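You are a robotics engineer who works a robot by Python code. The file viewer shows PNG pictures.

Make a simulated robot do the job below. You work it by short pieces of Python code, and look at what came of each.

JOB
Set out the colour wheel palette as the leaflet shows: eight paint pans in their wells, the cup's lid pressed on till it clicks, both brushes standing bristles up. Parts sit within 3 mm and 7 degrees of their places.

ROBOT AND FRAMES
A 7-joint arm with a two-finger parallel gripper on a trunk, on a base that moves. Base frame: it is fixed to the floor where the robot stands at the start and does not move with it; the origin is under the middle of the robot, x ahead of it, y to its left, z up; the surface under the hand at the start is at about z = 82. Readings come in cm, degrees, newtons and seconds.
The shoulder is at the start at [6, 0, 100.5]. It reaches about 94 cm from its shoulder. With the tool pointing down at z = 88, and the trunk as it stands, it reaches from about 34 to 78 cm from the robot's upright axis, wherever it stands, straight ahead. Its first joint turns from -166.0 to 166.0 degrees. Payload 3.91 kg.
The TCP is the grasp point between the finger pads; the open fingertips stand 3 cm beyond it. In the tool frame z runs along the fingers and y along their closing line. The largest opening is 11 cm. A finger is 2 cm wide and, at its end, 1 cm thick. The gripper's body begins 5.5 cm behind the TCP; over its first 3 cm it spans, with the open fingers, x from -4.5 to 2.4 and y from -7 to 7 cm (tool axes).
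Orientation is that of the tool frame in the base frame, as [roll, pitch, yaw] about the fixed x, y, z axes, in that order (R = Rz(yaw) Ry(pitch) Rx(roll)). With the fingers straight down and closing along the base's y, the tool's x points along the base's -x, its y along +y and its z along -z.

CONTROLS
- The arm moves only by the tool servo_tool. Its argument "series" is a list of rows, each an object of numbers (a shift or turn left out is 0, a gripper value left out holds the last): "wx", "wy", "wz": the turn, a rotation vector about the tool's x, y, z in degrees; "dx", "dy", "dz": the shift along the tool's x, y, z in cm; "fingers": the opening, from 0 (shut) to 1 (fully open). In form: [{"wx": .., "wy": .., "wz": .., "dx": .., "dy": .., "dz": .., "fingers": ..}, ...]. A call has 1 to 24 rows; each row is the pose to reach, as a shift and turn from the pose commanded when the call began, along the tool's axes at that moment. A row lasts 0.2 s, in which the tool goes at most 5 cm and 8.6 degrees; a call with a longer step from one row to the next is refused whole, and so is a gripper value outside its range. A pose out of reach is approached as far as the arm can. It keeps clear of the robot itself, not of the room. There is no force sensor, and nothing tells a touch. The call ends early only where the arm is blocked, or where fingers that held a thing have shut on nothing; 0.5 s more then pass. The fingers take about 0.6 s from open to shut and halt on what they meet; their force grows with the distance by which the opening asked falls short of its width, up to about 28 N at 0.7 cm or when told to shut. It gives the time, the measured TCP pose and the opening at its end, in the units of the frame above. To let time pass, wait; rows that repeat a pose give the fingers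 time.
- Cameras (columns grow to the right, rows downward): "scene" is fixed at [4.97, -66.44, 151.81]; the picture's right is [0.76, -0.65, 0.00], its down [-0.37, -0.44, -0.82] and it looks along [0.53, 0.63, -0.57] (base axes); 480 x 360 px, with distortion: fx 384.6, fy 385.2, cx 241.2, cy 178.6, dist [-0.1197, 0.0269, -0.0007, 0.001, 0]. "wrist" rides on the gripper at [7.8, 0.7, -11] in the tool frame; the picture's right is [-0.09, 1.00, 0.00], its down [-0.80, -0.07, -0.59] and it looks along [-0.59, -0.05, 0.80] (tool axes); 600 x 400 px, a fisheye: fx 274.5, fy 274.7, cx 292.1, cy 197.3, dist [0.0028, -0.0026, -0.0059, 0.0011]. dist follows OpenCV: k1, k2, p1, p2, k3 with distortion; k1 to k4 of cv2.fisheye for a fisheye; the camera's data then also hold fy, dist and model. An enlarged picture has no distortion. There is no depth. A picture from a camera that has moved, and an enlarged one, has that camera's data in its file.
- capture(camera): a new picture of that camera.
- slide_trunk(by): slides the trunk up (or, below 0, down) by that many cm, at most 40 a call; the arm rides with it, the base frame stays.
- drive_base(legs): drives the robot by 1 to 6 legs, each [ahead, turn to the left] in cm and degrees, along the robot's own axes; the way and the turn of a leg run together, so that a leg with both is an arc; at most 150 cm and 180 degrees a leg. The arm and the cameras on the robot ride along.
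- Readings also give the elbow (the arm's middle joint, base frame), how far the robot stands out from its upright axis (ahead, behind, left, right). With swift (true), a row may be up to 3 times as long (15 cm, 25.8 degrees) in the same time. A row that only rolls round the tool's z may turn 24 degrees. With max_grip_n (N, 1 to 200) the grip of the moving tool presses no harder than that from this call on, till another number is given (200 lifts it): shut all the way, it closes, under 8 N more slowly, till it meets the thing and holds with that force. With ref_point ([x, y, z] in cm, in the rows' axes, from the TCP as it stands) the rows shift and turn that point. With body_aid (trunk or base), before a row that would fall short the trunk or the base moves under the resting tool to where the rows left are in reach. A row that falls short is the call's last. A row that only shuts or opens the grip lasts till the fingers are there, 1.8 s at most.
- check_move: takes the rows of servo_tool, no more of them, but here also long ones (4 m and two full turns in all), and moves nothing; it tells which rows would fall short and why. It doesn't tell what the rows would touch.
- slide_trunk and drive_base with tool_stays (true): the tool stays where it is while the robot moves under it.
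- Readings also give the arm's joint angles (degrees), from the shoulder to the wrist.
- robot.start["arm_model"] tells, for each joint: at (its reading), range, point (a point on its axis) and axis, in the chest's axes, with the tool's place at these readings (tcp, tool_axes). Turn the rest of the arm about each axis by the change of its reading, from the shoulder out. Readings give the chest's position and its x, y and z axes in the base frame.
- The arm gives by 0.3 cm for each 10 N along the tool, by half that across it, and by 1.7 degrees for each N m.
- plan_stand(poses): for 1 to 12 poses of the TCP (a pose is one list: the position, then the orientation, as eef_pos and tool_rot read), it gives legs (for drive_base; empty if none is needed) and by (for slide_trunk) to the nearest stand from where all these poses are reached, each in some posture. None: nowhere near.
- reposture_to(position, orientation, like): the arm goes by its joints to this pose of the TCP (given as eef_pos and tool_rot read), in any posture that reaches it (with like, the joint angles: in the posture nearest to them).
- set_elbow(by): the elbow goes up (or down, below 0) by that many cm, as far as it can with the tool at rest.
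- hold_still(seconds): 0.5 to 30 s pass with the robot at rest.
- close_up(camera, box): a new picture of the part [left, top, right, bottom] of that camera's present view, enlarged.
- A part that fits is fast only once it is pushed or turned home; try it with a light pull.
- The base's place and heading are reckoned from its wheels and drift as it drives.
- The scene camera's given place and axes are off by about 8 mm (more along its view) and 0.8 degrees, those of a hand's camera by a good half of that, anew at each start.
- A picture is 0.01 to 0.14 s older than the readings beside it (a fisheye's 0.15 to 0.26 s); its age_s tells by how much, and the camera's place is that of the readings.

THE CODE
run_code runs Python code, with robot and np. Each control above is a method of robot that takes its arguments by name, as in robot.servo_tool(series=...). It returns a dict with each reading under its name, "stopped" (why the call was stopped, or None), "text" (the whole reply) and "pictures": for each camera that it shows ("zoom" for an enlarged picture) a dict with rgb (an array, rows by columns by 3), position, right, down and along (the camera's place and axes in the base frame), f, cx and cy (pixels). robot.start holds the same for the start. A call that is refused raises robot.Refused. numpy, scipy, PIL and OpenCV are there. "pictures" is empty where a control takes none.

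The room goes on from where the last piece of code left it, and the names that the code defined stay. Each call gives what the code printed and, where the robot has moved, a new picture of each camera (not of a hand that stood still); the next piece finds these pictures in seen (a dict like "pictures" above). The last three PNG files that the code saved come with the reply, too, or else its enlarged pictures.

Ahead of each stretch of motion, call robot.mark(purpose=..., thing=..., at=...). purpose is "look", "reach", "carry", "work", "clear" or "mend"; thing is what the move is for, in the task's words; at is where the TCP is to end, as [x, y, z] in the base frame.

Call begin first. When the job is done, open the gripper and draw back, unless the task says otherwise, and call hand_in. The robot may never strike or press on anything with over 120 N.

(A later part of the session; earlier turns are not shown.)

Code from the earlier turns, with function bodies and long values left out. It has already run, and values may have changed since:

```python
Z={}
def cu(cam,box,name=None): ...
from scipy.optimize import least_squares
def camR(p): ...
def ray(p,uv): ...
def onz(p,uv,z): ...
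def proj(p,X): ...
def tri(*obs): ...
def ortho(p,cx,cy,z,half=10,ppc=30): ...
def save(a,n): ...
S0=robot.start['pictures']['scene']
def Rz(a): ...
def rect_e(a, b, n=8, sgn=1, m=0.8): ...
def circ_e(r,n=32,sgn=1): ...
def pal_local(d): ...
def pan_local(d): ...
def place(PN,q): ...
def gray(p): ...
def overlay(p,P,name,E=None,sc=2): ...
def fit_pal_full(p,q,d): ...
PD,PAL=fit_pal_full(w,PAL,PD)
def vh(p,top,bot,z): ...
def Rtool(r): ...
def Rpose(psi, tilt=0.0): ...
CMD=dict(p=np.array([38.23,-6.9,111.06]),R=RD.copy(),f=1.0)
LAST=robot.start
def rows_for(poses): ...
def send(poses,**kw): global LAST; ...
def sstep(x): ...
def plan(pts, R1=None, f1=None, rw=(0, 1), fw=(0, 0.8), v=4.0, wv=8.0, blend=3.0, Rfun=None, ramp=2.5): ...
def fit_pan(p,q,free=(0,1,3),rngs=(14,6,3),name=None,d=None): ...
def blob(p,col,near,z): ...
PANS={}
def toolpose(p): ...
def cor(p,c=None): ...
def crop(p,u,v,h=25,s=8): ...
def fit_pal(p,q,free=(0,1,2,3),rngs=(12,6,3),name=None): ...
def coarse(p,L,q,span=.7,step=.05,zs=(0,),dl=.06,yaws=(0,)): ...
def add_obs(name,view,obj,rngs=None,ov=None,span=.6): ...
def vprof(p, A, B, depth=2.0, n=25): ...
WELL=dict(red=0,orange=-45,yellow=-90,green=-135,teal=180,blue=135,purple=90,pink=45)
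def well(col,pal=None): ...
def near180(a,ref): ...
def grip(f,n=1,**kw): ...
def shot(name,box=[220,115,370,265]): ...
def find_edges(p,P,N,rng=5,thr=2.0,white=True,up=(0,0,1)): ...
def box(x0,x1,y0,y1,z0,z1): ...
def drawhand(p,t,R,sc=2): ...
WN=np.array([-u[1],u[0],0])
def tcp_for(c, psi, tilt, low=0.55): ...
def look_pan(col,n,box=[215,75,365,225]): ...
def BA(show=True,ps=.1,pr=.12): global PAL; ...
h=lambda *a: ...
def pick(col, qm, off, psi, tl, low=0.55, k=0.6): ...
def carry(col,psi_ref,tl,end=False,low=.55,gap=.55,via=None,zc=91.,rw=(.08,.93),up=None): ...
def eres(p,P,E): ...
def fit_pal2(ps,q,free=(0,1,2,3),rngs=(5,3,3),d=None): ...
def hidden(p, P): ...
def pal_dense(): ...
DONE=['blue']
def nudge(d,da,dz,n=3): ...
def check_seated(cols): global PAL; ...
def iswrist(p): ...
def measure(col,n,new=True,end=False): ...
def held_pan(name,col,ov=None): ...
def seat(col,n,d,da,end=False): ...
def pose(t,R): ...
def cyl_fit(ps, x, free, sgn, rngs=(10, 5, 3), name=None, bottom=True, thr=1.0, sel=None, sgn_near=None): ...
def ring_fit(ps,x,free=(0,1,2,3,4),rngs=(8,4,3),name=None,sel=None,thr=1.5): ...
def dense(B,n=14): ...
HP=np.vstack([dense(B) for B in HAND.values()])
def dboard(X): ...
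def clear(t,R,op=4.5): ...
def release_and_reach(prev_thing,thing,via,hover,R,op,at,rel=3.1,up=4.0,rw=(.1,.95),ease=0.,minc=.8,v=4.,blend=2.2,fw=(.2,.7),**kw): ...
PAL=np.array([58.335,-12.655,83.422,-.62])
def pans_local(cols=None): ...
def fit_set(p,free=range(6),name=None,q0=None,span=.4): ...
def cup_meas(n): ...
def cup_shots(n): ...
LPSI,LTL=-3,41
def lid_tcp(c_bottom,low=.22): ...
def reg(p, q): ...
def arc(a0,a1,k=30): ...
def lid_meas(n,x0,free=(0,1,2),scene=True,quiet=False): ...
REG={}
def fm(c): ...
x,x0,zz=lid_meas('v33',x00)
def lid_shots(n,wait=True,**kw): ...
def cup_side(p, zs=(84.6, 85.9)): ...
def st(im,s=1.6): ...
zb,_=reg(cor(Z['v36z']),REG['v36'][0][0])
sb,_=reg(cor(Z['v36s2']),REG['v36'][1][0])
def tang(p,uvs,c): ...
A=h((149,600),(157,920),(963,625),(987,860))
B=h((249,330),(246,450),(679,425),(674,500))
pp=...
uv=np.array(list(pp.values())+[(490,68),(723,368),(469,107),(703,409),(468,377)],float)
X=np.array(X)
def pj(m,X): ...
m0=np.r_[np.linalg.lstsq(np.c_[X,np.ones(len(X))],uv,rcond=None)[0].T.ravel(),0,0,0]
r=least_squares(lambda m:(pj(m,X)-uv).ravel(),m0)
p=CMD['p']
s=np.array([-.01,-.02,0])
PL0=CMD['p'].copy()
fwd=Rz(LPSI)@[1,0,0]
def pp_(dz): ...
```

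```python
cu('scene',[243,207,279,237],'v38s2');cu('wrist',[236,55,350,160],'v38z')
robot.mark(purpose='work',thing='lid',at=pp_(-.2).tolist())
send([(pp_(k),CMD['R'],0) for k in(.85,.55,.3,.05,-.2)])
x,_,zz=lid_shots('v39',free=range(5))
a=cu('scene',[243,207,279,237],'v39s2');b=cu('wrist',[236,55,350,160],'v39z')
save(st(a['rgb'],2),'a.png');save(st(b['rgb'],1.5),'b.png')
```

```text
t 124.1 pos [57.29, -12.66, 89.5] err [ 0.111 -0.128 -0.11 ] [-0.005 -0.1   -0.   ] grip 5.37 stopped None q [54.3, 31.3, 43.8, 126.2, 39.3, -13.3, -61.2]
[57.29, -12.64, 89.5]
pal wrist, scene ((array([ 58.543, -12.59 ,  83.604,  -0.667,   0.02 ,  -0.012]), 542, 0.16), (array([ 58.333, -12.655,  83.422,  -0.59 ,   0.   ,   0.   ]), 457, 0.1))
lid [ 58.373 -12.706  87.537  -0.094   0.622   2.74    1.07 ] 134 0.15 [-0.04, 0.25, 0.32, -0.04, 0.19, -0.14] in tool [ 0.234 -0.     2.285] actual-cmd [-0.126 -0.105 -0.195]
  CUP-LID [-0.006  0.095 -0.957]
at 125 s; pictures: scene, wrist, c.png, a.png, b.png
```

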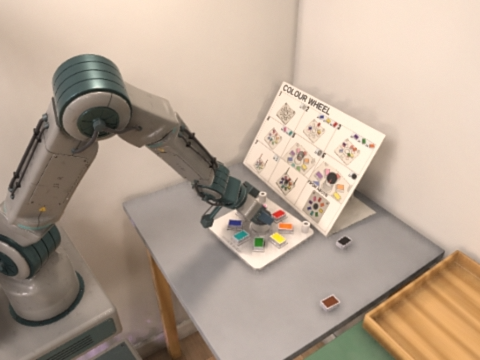

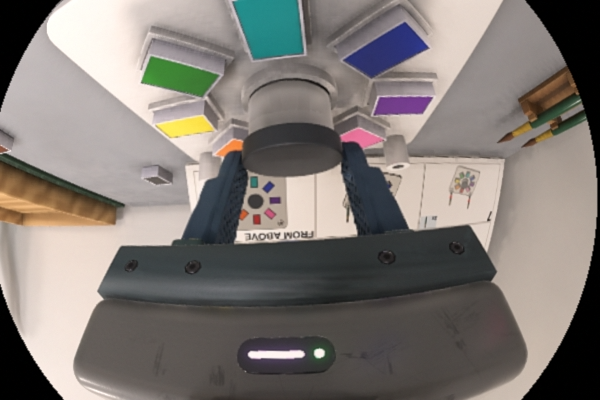

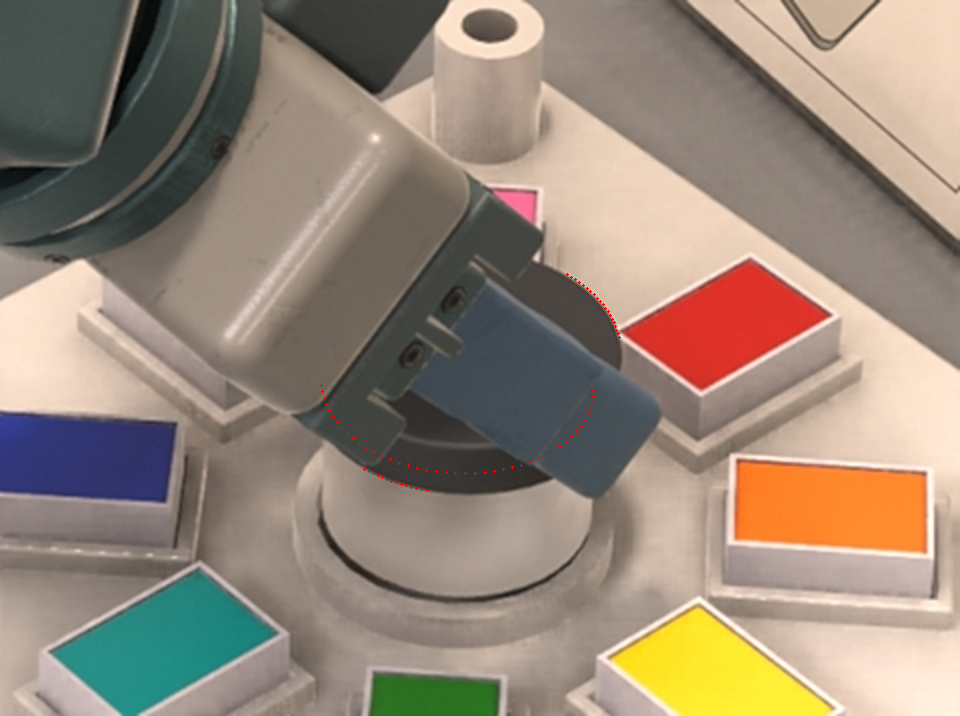

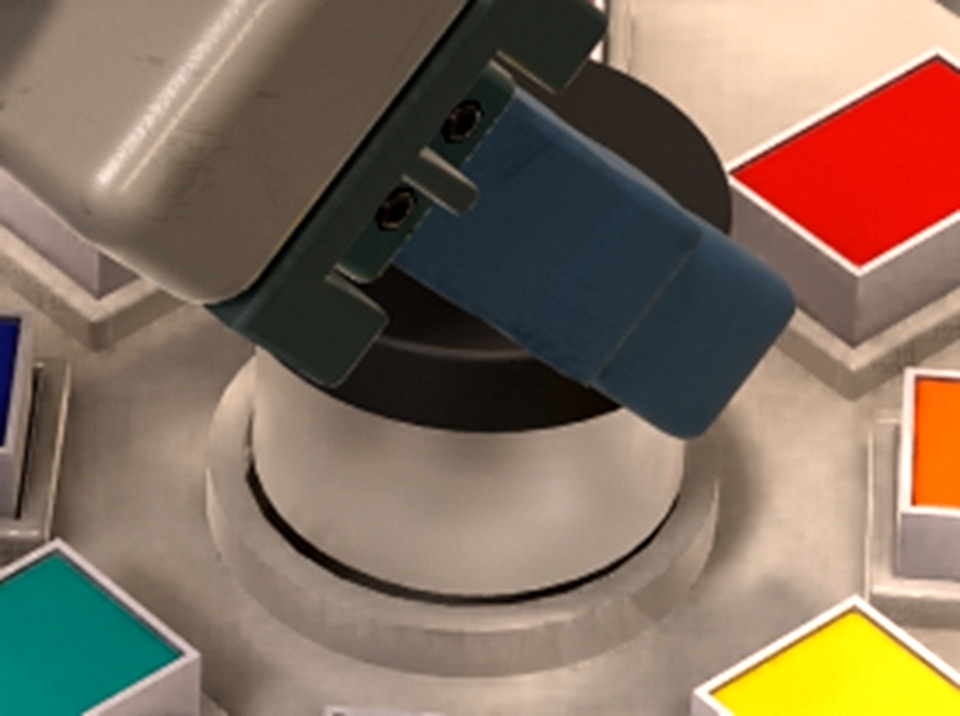

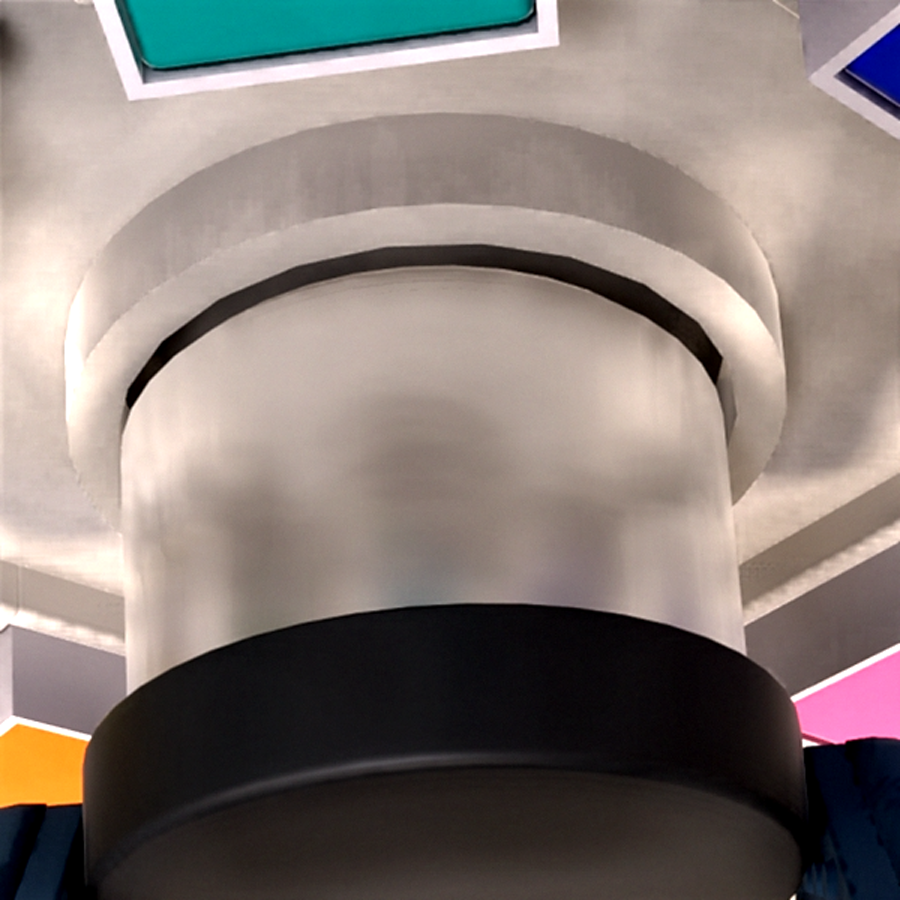

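```python
s=np.array([-.03,.03,0])
robot.mark(purpose='work',thing='lid',at=(pp_(.46)+s).tolist())
send([(pp_(k)+s,CMD['R'],0) for k in(-.1,.08,.28,.48)])
x,_,zz=lid_shots('v40',free=range(5))
z=cu('scene',[186,168,242,204],'s_br2');save(st(z['rgb'],2),'a.png');save(st(Z['v10br']['rgb'],2),'b.png');save(st(Z['v13br']['rgb'],1.5),'c.png')
```

```text
t 125.8 pos [57.17, -12.69, 89.02] err [-0.023 -0.186  0.09 ] [ 0.07  -0.104  0.066] grip 5.37 stopped None q [54.6, 32.7, 44.3, 126.3, 38.2, -14.6, -60.9]
[57.16, -12.69, 89.01]
pal wrist, scene ((array([ 58.417, -12.696,  83.579,  -0.683,   0.056,   0.006]), 541, 0.15), (array([ 58.333, -12.655,  83.422,  -0.591,   0.   ,   0.   ]), 480, 0.1))
lid [ 58.398 -12.647  86.918  -0.11    0.358   2.74    1.07 ] 134 0.14 [-0.05, 0.2, 0.26, -0.02, 0.17, -0.16] in tool [ 0.232 -0.     2.288] actual-cmd [-0.126 -0.072 -0.138]
  CUP-LID [-0.031  0.036 -0.338]
at 126 s; pictures: scene, wrist, a.png, b.png, c.png
```

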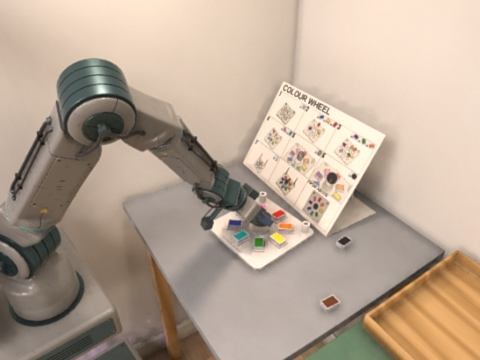

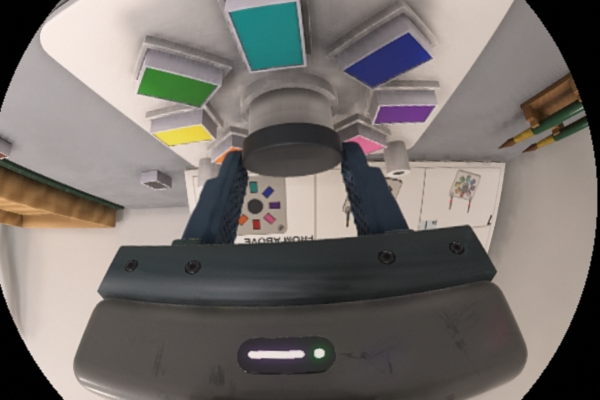

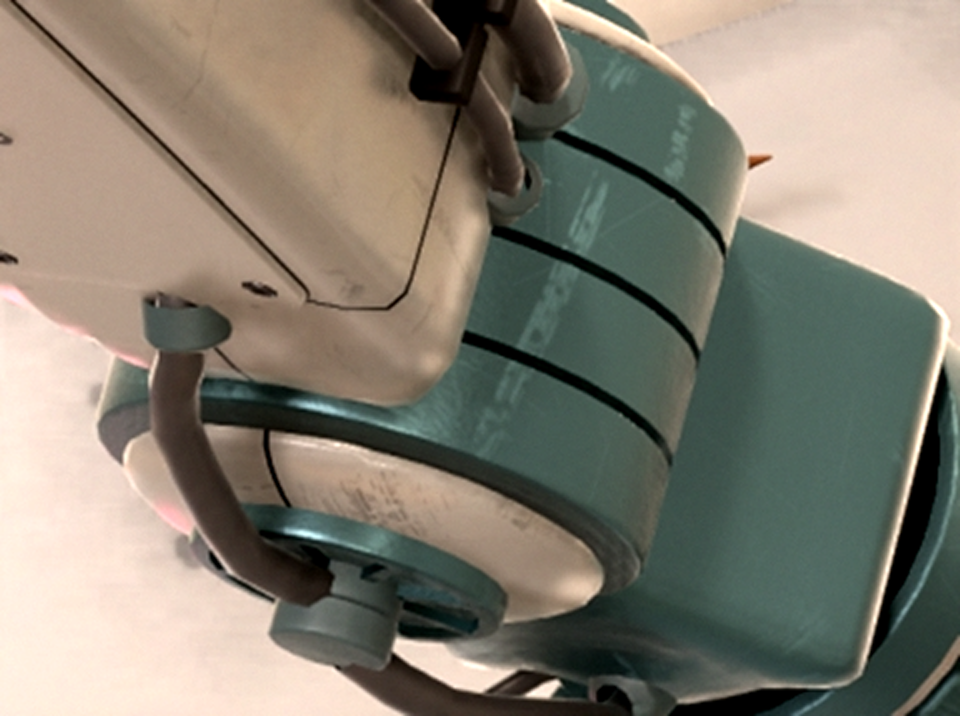

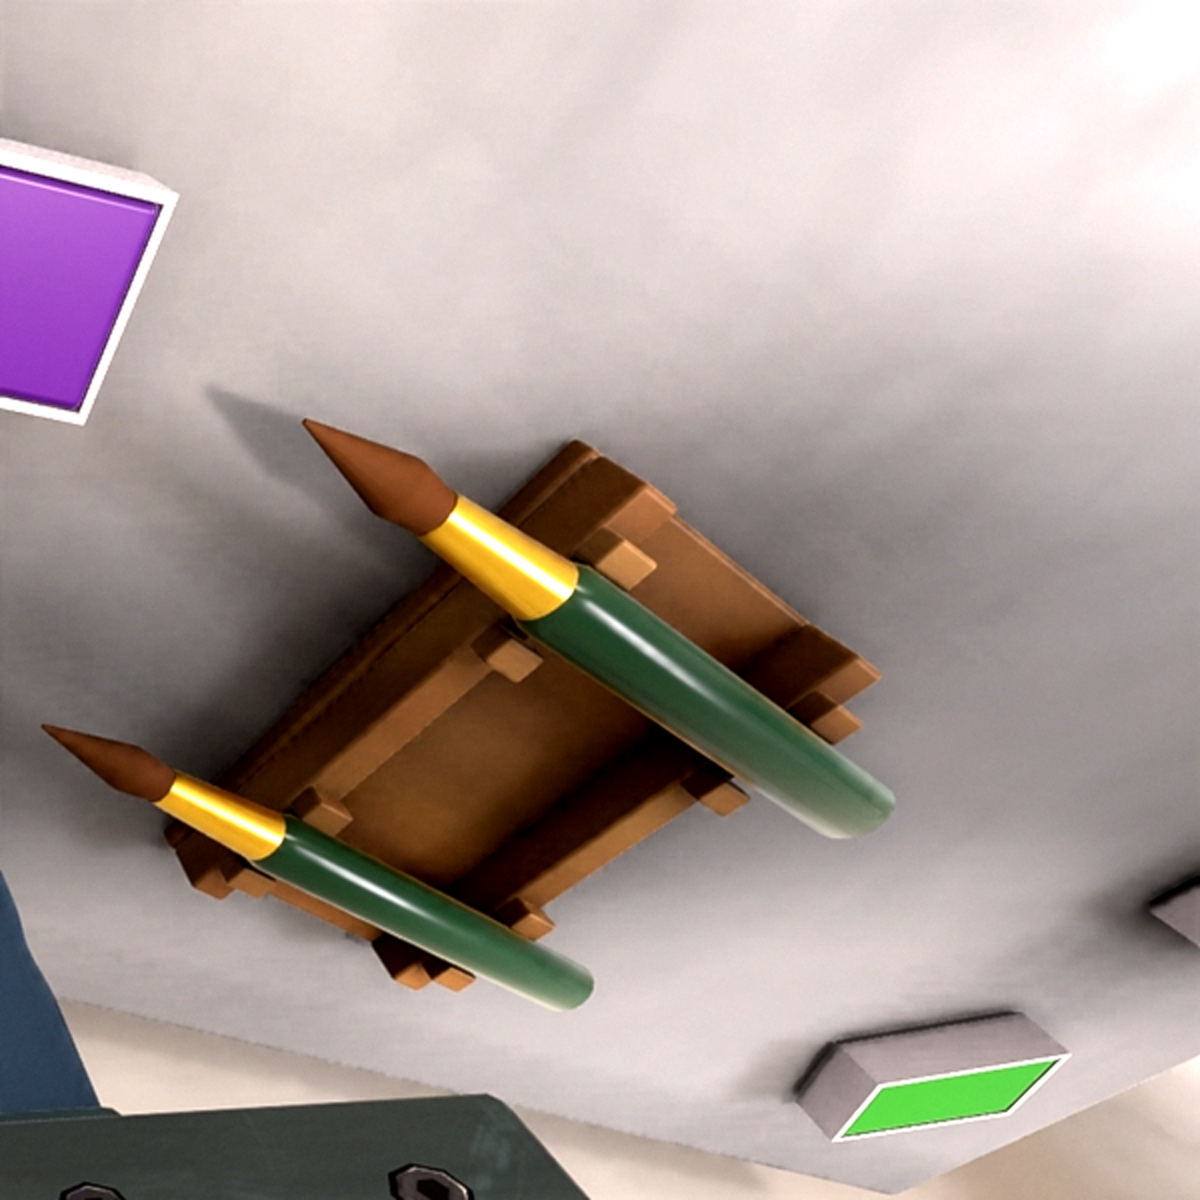

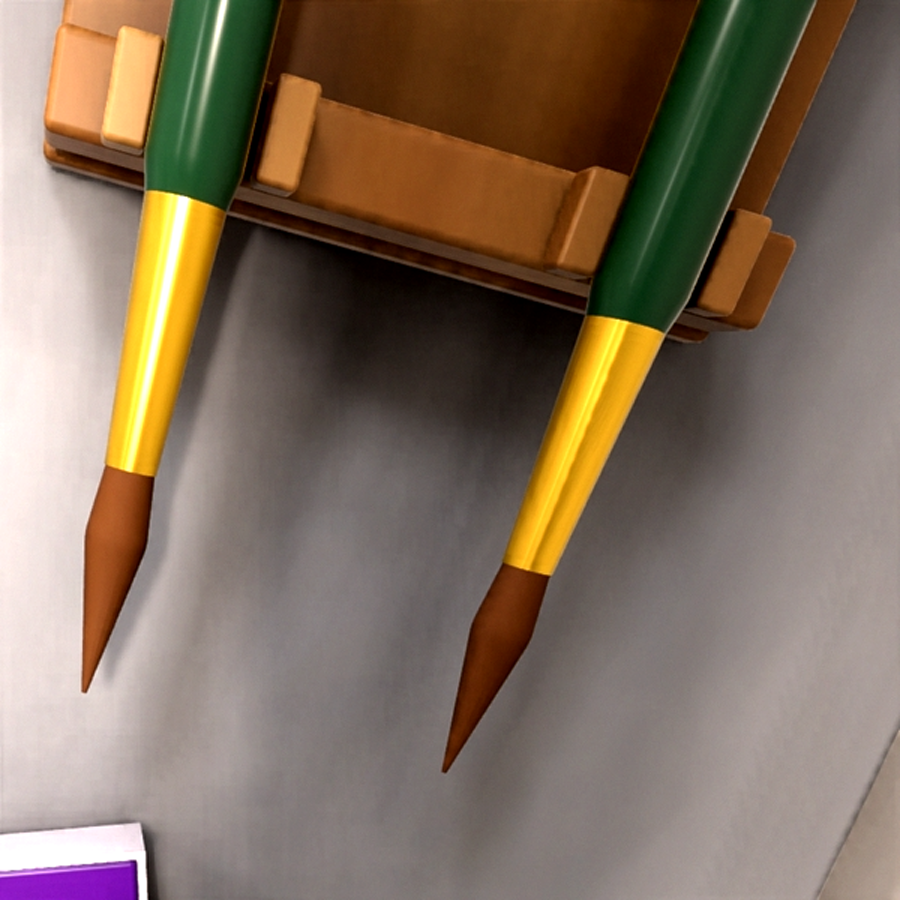

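```python
def sh(p,d): o=dict(p);o['position']=p['position']+np.array(d);return o
A=sh(cor(Z['v10br']),PANS['purple'][:3]-[70.505,6.289,83.254]);B=sh(cor(Z['v13br']),PANS['purple'][:3]-[70.526,6.095,83.09]);S=cor(Z['s_br']);Wb=cor(Z['w_br'])
h15=lambda *a:(np.array(a,float)+.5)/1.5-.5
T1,e=tri((A,h(304,420)),(B,h15(85,693)),(S,(312,163)),(Wb,(155,420)));print('tip1',T1,e)
T2,e=tri((A,h(42,726)),(B,h15(444,773)),(S,(276,115)),(Wb,(290,441)));print('tip2',T2,e)
F1,e=tri((A,h(547,590)),(B,h15(185,200)),(S,(228,183)));print('fer1',F1,e,np.linalg.norm(F1-T1))
F2,e=tri((A,h(266,836)),(B,h15(625,324)),(S,(194,133)));print('fer2',F2,e,np.linalg.norm(F2-T2))
G1,e=tri((A,h(439,513)),(B,h15(130,470)),(S,(270,174)));print('ferb1',G1,e,np.linalg.norm(G1-T1))
E1,e=tri((A,h(868,814)),(S,(70,222)));print('end1',E1,e,np.linalg.norm(E1-T1))
E2,e=tri((A,h(577,990)),(S,(39,172)));print('end2',E2,e,np.linalg.norm(E2-T2))
for E_,T_ in((E1,T1),(E2,T2)): u=(T_-E_);print(np.degrees(np.arctan2(u[1],u[0])),u[2],28.8-E_@WN,28.8-T_@WN)
u=(T1-E1)/np.linalg.norm(T1-E1);n_=np.array([-u[1],u[0],0])
for nm,X in(('front lug',tri((A,h(626,564)),(B,h15(132,87)),(S,(221,205)))),('rear lug',tri((A,h(838,724)),(S,(119,229))))): print(nm,X,(X[0]-E1)@u,(X[0]-E1)@n_)
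print('dia',np.linalg.norm(np.diff(onz(B,h15((160,70),(264,85)),T1[2]),axis=0)))
print((onz(B,h15((122,26),(102,143),(283,73),(255,183)),T1[2]-.1)-E1)@np.c_[u,n_])
for n in('v9post','v21post','v28post'): pass
save(np.hstack([Z[n]['rgb'] for n in('v9post','v21post','v28post')]),'a.png');print(PD)
```

```text
tip1 [66.372  6.684 83.877] [0.01, 0.04, 0.06, 0.08]
tip2 [67.711 11.282 83.895] [0.01, 0.03, 0.06, 0.07]
fer1 [61.836  7.976 83.923] [0.01, 0.04, 0.04] 4.717074899517899
fer2 [63.186 12.555 83.974] [0.02, 0.03, 0.02] 4.701945638354711
ferb1 [64.033  7.328 83.875] [0.05, 0.05, 0.07] 2.4255713395454874
end1 [53.746 10.272 84.   ] [0.01, 0.01] 13.126842261959728
end2 [55.021 14.884 83.943] [0.0, 0.0] 13.191990973589025
-15.865619303835192 -0.12298293628661838 11.929412515772789 13.921306343152517
-15.845835121123894 -0.04753876399203705 7.19534605356516 9.192698019848713
front lug (array([60.845,  7.466, 83.469]), [0.19, 0.1, 0.21]) 7.600386396549737 -0.7585725523961993
rear lug (array([55.587,  8.92 , 83.625]), [0.18, 0.18]) 2.1442644724025355 -0.797317038290679
dia 1.0044017426969902
[[ 7.291 -0.863]
 [ 8.117 -0.871]
 [ 7.297  0.721]
 [ 8.105  0.694]]
{'R': np.float64(6.708338411346303), 'ao': np.float64(2.1194983958773257), 'bo': np.float64(1.5156871898172115), 'ai': np.float64(1.8812468474846615), 'bi': np.float64(1.2760208846527483), 'ri': np.float64(2.4671924731061297), 'ro': np.float64(2.8371588963772463), 'rz': np.float64(0.25907741056521294), 'px': np.float64(8.422822982648585), 'py': np.float64(8.410315394300245), 'pz': np.float64(2.164763354532445), 'pi': np.float64(0.5535980743319137), 'po': np.float64(1.0300449376396488)}
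at 126 s; pictures: a.png
```

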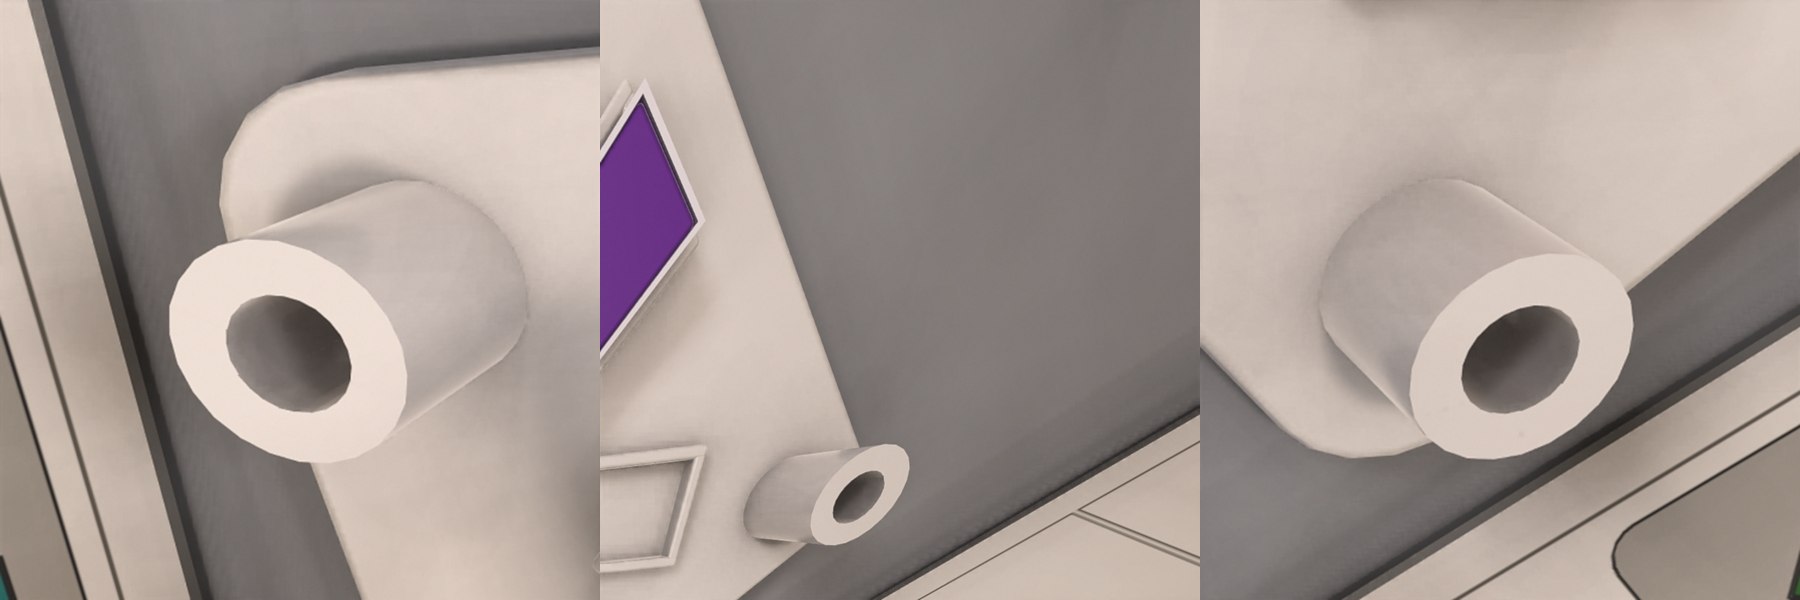

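```python
BPSI=-15.85;BU=Rz(BPSI)@[1,0,0];BZ=83.93;SG=5.2;AL=38
BR=[np.r_[E1[:2],BZ],np.r_[E2[:2],BZ]]
def brush_tcp(E,psi=BPSI): return E+SG*(Rz(psi)@[1,0,0])-2.2*Rpose(psi,-AL)[:,2]
def post(s): return PAL[:3]+Rz(PAL[3])@[8.417,s*8.417,PD['pz']]
def post_tcp(s,psi,gap): return post(s)+[0,0,gap+SG]-2.2*Rpose(psi,90-AL)[:,2]
for E in BR:
    g=brush_tcp(E);R=Rpose(BPSI,-AL);r=robot.check_move(series=rows_for([(g+[0,0,3],R,.3),(g,R,.3)]));print(g,clear(g,R,2.6),r['text'])
for s,psi in((-1,-8),(1,10)):
    R=Rpose(psi,90-AL);g=post_tcp(s,psi,-2.7);X=HP@R.T+g
    print(post(s),g,clear(g,R,2.6),'lowest',X[:,2].min(),robot.check_move(series=rows_for([(g+[0,0,5],R,.3),(g,R,.3)]))['text'])
print(r.keys(),LAST['elbow'])
print('plate',tri((A,h(578,441)),(B,h15(44,150)),(S,(234,229))))
```

```text
[60.051  8.482 85.664] [7.558 5.668] every row is in reach
[61.326 13.094 85.664] [2.824 5.214] every row is in reach
[ 66.66  -21.163  85.587] [ 64.944 -20.921  89.441] [35.047  5.279] lowest 88.52074855644364 every row is in reach
[66.843 -4.33  85.587] [65.135 -4.631 89.441] [20.735  6.912] lowest 88.52074855644364 every row is in reach
dict_keys(['stopped', 'text', 'every row is in reach', 'pictures']) [21.46, -16.88, 130.84]
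plate (array([61.188,  6.64 , 82.003]), [0.08, 0.06, 0.06])
at 126 s; pictures: scene, wrist
```

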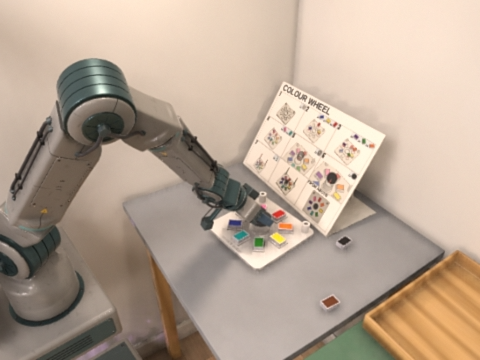

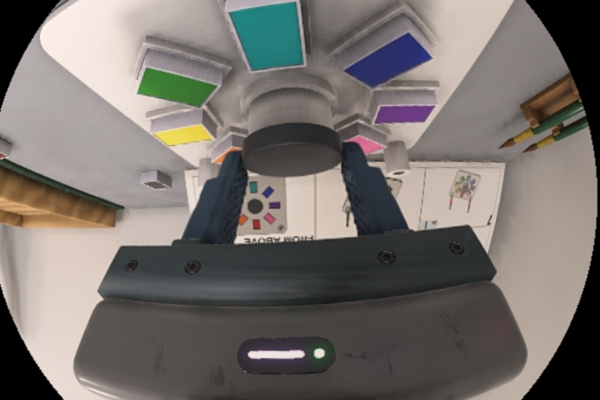

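```python
g=brush_tcp(BR[0])
release_and_reach('lid','first brush',[g+[0,0,6.3]],g+[0,0,3.0],Rpose(BPSI,-AL),2.6,g,rel=6.5,up=3.8,rw=(.06,.95),v=3.2,fw=(.3,.8),ease=.05)
robot.hold_still(seconds=.5)
check_seated(DONE)
s=cu('scene',[237,196,287,236],'lid_s');print(cyl_fit([cor(s)],[58.39,-12.65,86.92,2.74,1.07],(0,1),-1,rngs=(5,3)))
z=cu('wrist',[195,0,395,235],'v41');save(z['rgb'],'b.png');s=cu('scene',[186,160,242,204],'v41s');save(s['rgb'],'c.png');print(toolpose(z)[0]-CMD['p'])
```

```text
rows 16 min clear [7.558 7.135]
t 127.1 pos [57.17, -12.69, 89.0] err [-0.023 -0.186  0.02 ] [-0.086 -0.196 -0.066] grip 6.47 stopped None q [54.8, 32.7, 44.5, 126.4, 38.1, -14.8, -60.8]
t 131.2 pos [60.2, 8.59, 88.68] err [0.149 0.108 0.016] [-0.   -0.   -0.05] grip 2.59 stopped None q [-16.4, 59.2, -25.1, 61.4, 28.8, 101.8, 7.1]
palette (array([ 58.334, -12.661,  83.422,  -0.606]), 227, 0.17) moved [-0.001 -0.006  0.     0.014]
blue [0.008 0.068 0.    0.048] (93, 0.11)
yellow [ 0.089  0.017  0.    -0.421] (96, 0.15)
red [ 0.113  0.094  0.    -0.023] (96, 0.1)
purple [ 0.083  0.07   0.    -0.221] (96, 0.05)
green [ 0.021  0.082  0.    -0.095] (96, 0.12)
orange [ 0.005  0.061  0.    -0.519] (96, 0.13)
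pink [ 0.091  0.026  0.    -0.046] (67, 0.14)
teal [ 0.094  0.111  0.    -0.159] (96, 0.03)
(array([ 58.356, -12.693,  86.92 ,   2.74 ,   1.07 ]), 119, 0.28)
[0.125 0.038 0.075]
at 132 s; pictures: scene, wrist, a.png, b.png, c.png
```

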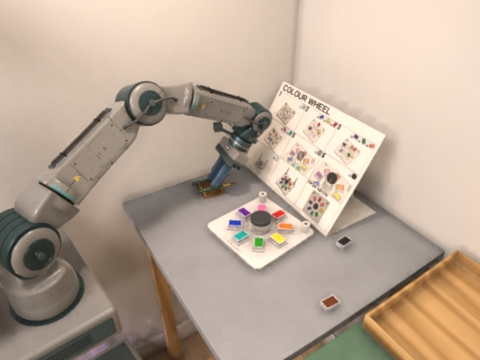

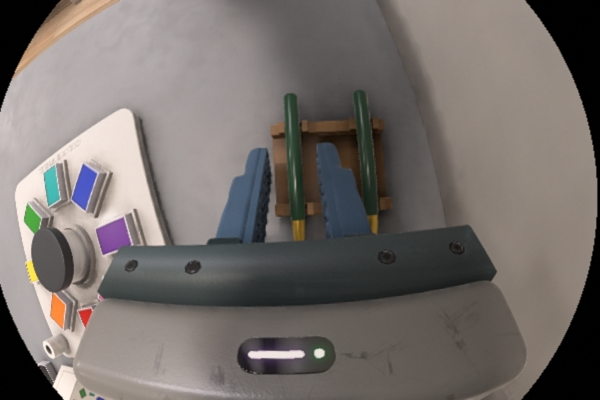

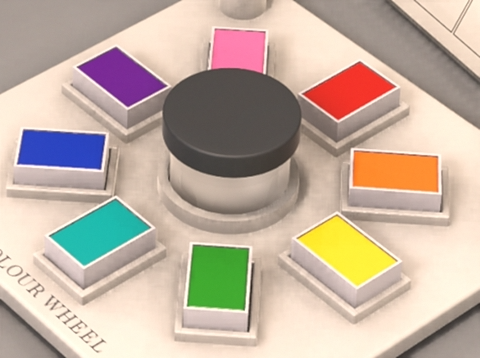

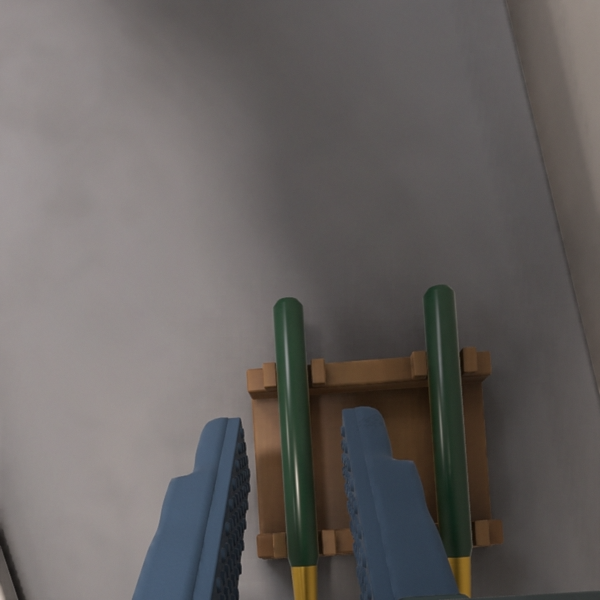

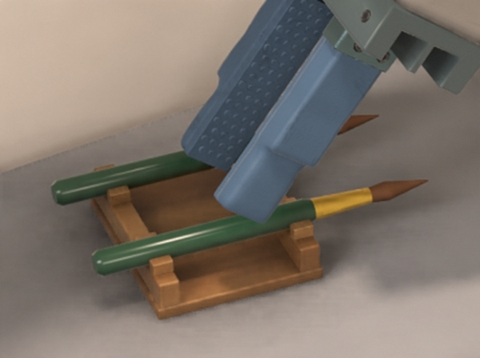

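```python
def sil(p,E,u,ss,r=.5):
    C=E+np.outer(ss,u);n=np.cross(u,E-p['position']);n/=np.linalg.norm(n);return np.vstack([C+r*n,C-r*n]),np.vstack([[n]*len(ss),[-n]*len(ss)]),np.cross(n,u)
def fit_brush(obs,E,u,r=.5,free=(0,1,2,3),rngs=(10,5,3),names=()):
    u=u/np.linalg.norm(u);a=np.cross(u,[0,1,0.]);a/=np.linalg.norm(a);b=np.cross(a,u);x=np.r_[0,0,0,0,r];free=list(free)
    def mk(x): v=u+x[2]*a+x[3]*b;return E+x[0]*a+x[1]*b,v/np.linalg.norm(v)
    for rng in rngs:
        Es=[]
        for p,ss in obs: P,N,up=sil(p,*mk(x),ss,x[4]);Es.append(find_edges(p,P,N,rng,2.5,white=False,up=up))
        def f(y): xx=x.copy();xx[free]=y;return np.concatenate([eres(p,sil(p,*mk(xx),ss,xx[4])[0],e) for (p,ss),e in zip(obs,Es)])
        s=least_squares(f,x[free],loss='cauchy',f_scale=max(.6,rng/5));x[free]=s.x
    for (p,ss),e,nm in zip(obs,Es,names): overlay(p,np.vstack([sil(p,*mk(x),ss,x[4])[0],mk(x)[0]]),nm,None,2 if p['rgb'].shape[0]<400 else 1)
    return mk(x)+(round(float(x[4]),3),len(s.fun),round(float(np.median(abs(s.fun))),2))
z=cu('wrist',[250,80,400,235],'v41b')
for k,E in enumerate(BR):
    r=fit_brush([(cor(z),np.linspace(.4,7.8,40)),(cor(Z['v41s']),np.linspace(.4,3.6,20))],E,BU,free=range(5),names=('b.png','c.png') if k==0 else ());print(r,np.degrees(np.arctan2(r[1][1],r[1][0])),E)
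```

```text
(array([53.767, 10.345, 83.872]), array([ 0.96 , -0.279, -0.019]), 0.484, 112, 0.21) -16.213658996191807 [53.746 10.272 83.93 ]
(array([55.063, 15.034, 83.811]), array([ 0.961, -0.278, -0.003]), 0.485, 112, 0.1) -16.15591933938294 [55.021 14.884 83.93 ]
at 132 s; pictures: b.png, c.png
```

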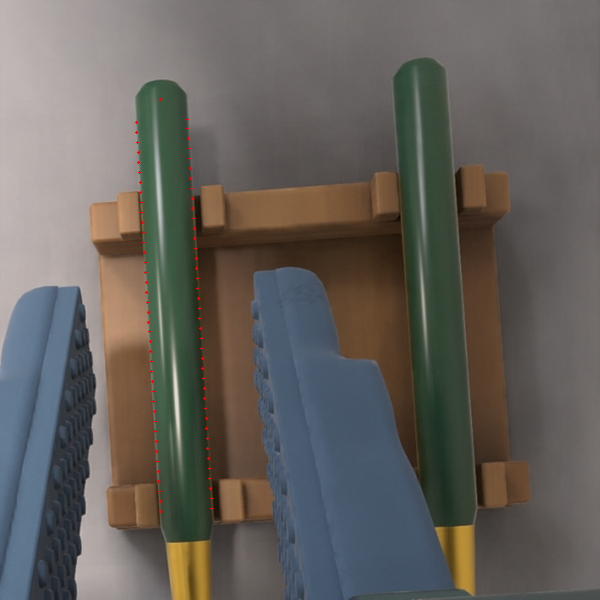

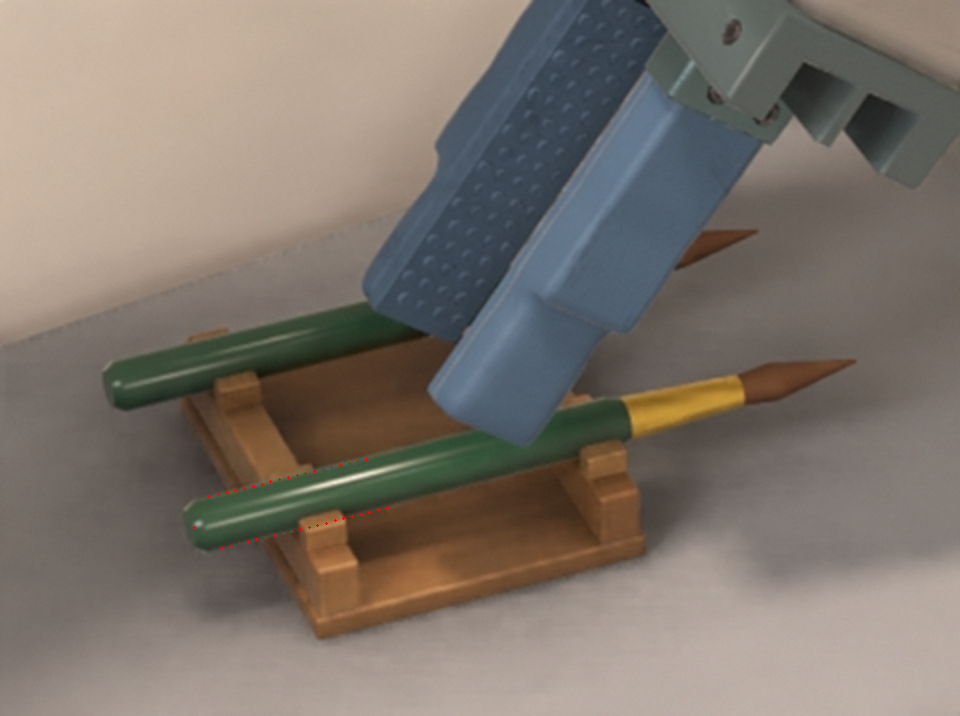

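```python
def take_brush(E,name,s,psi,bpsi=-16.05):
    g=brush_tcp(E,bpsi)
    robot.mark(purpose='reach',thing=name,at=g.tolist())
    send(plan([g],Rpose(bpsi,-AL),v=1.5));r=grip(0,max_grip_n=18);assert .6<r['grip_width']<1.2
    hh=post_tcp(s,psi,.8)
    pl=plan([g+[0,0,7.5],hh+[-.5,0,3.2],hh],Rpose(psi,90-AL),Rfun=lambda u:Rpose(bpsi+(psi-bpsi)*u,-AL+90*u),rw=(.05,.9),blend=3.5,ramp=3,v=3.2,wv=6.5)
    ends=np.array([a+b@BEND for a,b,_ in pl]);print(len(pl),np.array([clear(a,b,1) for a,b,_ in pl]).min(0),'end z',ends[:,2].round(1))
    tx=robot.check_move(series=rows_for(pl[::-1][::2][::-1]))['text'];assert tx.startswith('every'),tx
    robot.mark(purpose='carry',thing=name,at=post_tcp(s,psi,-2.6).tolist())
    send(pl)
Rg=Rpose(BPSI,-AL);BAX=Rg.T@BU;BEND=np.array([0,0,2.2])-SG*BAX
def brush_shots(n,s):
    robot.hold_still(seconds=.5);u,v=proj(cor(S0),post(s))[0]
    cu('wrist',[225,30,355,160],n);cu('wrist',[130,0,450,200],n+'w');cu('scene',[int(u-28),int(v-32),int(u+28),int(v+10)],n+'s')
take_brush(np.r_[BR[0][:2],83.88],'first brush',-1,-8)
brush_shots('v42',-1);print(LAST['elbow'])
```

```text
t 133.0 pos [60.22, 8.51, 85.71] err [0.175 0.05  0.096] [ 0.   -0.    0.25] grip 2.59 stopped None q [-16.8, 61.8, -25.9, 61.9, 30.2, 99.4, 5.9]
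t 134.0 pos [60.22, 8.49, 85.68] err [0.175 0.03  0.066] [ 0.   -0.    0.15] grip 0.89 stopped None q [-16.8, 61.8, -25.9, 61.9, 30.2, 99.3, 5.9]
21 [7.588 5.906] end z [84.4 86.  88.3 90.2 90.3 89.9 89.5 89.1 88.8 88.5 88.3 88.2 88.1 88.2 88.3 88.6 88.9 89.3 88.4 86.9 86.4]
t 138.9 pos [64.94, -20.84, 92.92] err [-0.004  0.081 -0.021] [-0.075 -0.09  -0.079] grip 0.89 stopped None q [56.3, 38.2, 42.3, 112.1, 24.2, -14.2, -50.6]
[22.44, -19.93, 128.66]
at 139 s; pictures: scene, wrist, 343_zoom.png, 344_zoom.png, 345_zoom.png
```

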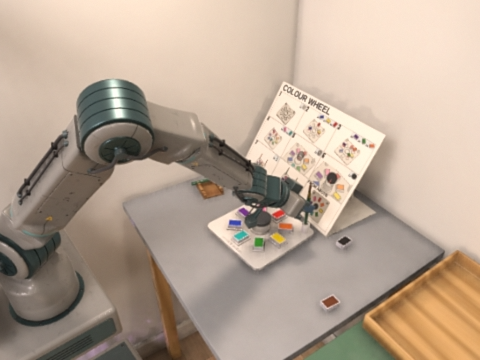

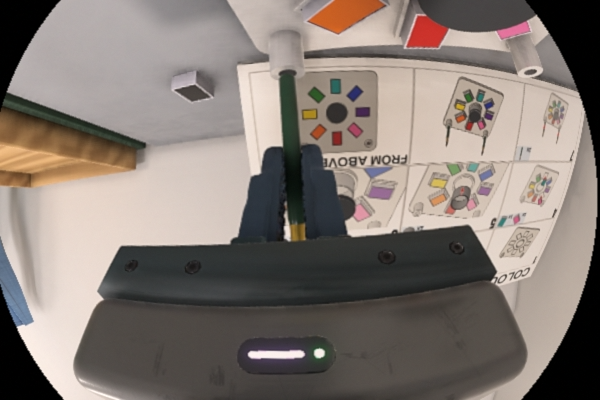

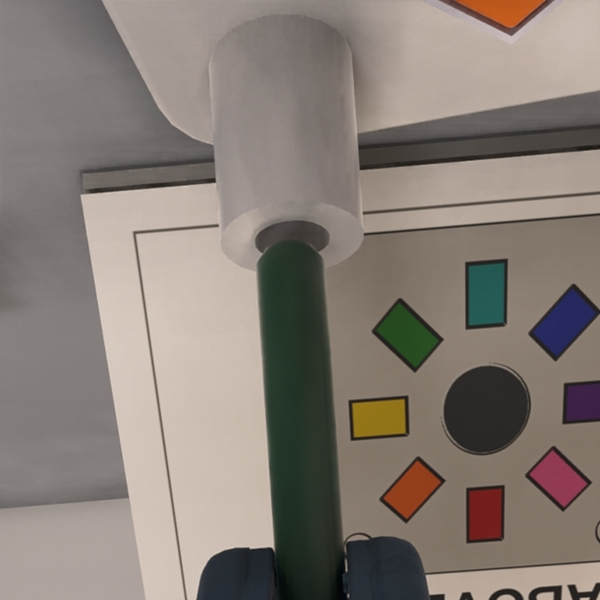

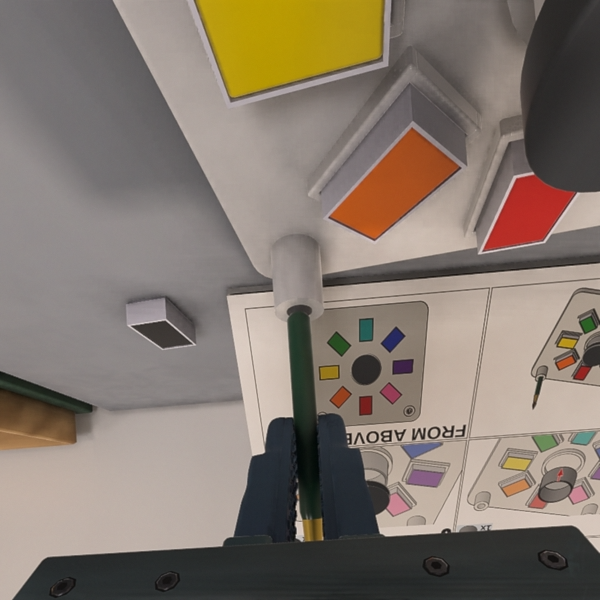

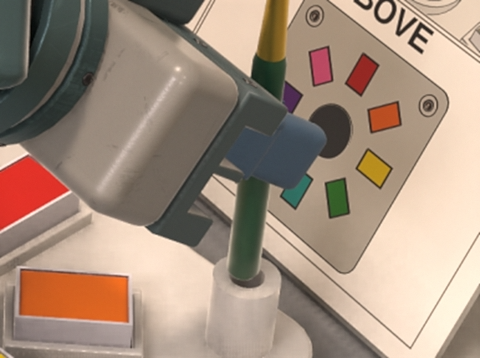

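```python
def reg_post(p,c,rngs=(12,6,3)):
    v=c-p['position'];v/=np.linalg.norm(v);a=np.cross(v,[0,0,1.]);a/=np.linalg.norm(a);b=np.cross(a,v);az=np.degrees(np.arctan2(v[1],v[0]))
    U=arc(az+80,az+280,50);best=None
    for x0_ in([0,0],[.15,0],[-.15,0],[0,.15],[0,-.15]):
        x=np.array(x0_,float)
        for rng in rngs:
            E=find_edges(p,c+x[0]*a+x[1]*b+.554*U,U,rng,3,white=False)
            if len(E[0])<5: break
            s=least_squares(lambda x:eres(p,c+x[0]*a+x[1]*b+.554*U,E),x,loss='cauchy',f_scale=max(.6,rng/6));x=s.x
        else:
            sc=(abs(s.fun)<.8).sum()
            if best is None or sc>best[0]: best=(sc,x)
    print('post reg',best);return sh(p,-(best[1][0]*a+best[1][1]*b)),c+.554*U
def brush_meas(n,s,ss_s=None,ss_w=None):
    c=post(s);z,Pz=reg_post(cor(Z[n]),c);sc,Ps=reg_post(cor(Z[n+'s']),c,(4,3,2))
    E=CMD['p']+CMD['R']@BEND;u=CMD['R']@BAX
    ss_w=np.linspace(.5,3.8,40) if ss_w is None else ss_w;ss_s=np.r_[np.linspace(.4,3.4,25),np.linspace(6.9,7.9,10)] if ss_s is None else ss_s
    r=fit_brush([(z,ss_w),(sc,ss_s)],E,u,r=.485,rngs=(12,6,3,2));E,u=r[:2]
    overlay(z,np.vstack([Pz,sil(z,E,u,ss_w,.485)[0],E+.33*arc(0,360,20)]),'b.png',None,1);overlay(sc,np.vstack([Ps,sil(sc,E,u,ss_s,.485)[0],E+.33*arc(0,360,20)]),'c.png',None,2)
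    print(r,'\n HOLE-END',c-E,'lean deg',np.degrees(u[:2]));return c-E,u
d,u=brush_meas('v42',-1)
```

```text
post reg (np.int64(50), array([-0.026,  0.228]))
post reg (np.int64(49), array([-0.013, -0.006]))
(array([ 66.377, -21.177,  86.387]), array([-0.002,  0.   ,  1.   ]), 0.485, 135, 0.36) 
 HOLE-END [ 0.284  0.014 -0.8  ] lean deg [-0.098  0.015]
at 139 s; pictures: b.png, c.png
```

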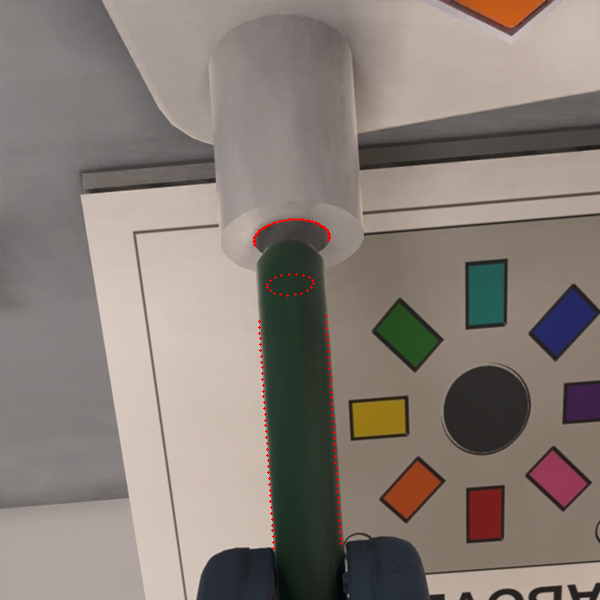

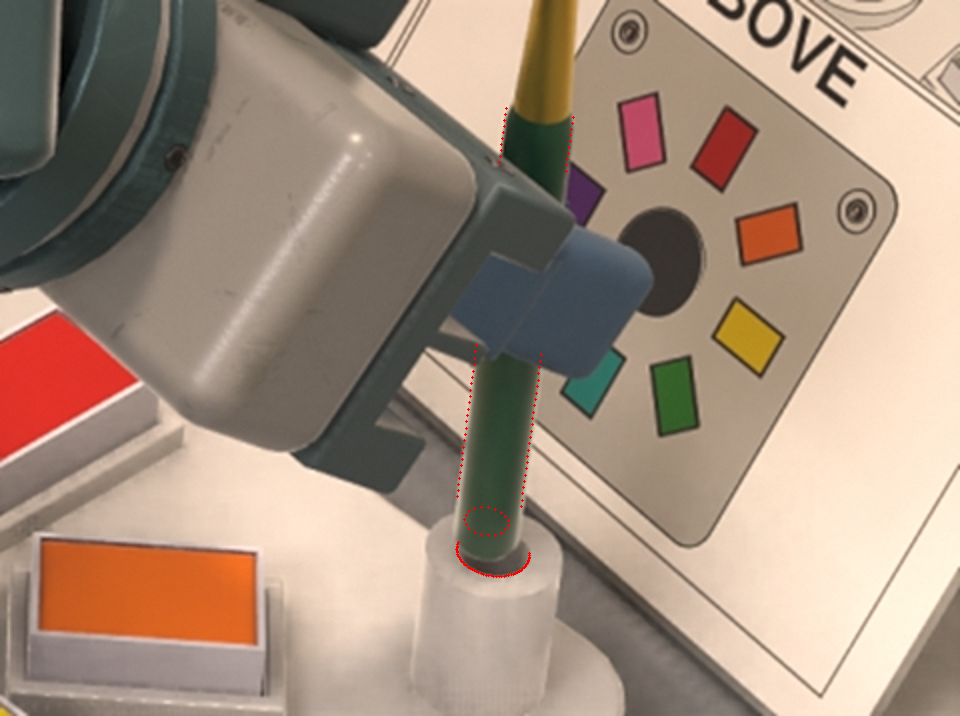

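```python
BEND1=BEND.copy();BEND=BEND1-.55*BAX
nudge(d,0,0,n=2)
brush_shots('v43',-1);d,u=brush_meas('v43',-1,ss_s=np.r_[np.linspace(.5,3.8,25),np.linspace(7.4,8.1,8)])
```

```text
t 139.9 pos [65.15, -20.91, 92.83] err [-0.077 -0.003 -0.111] [-0.034  0.207  0.121] grip 0.89 stopped None q [55.6, 38.3, 41.8, 111.6, 24.5, -13.9, -50.6]
post reg (np.int64(50), array([-0.198,  0.276]))
post reg (np.int64(48), array([-0.01 , -0.005]))
(array([ 66.664, -21.161,  85.837]), array([-0.004, -0.003,  1.   ]), 0.485, 137, 0.39) 
 HOLE-END [-0.003 -0.001 -0.25 ] lean deg [-0.217 -0.147]
at 140 s; pictures: scene, wrist, b.png, c.png
```

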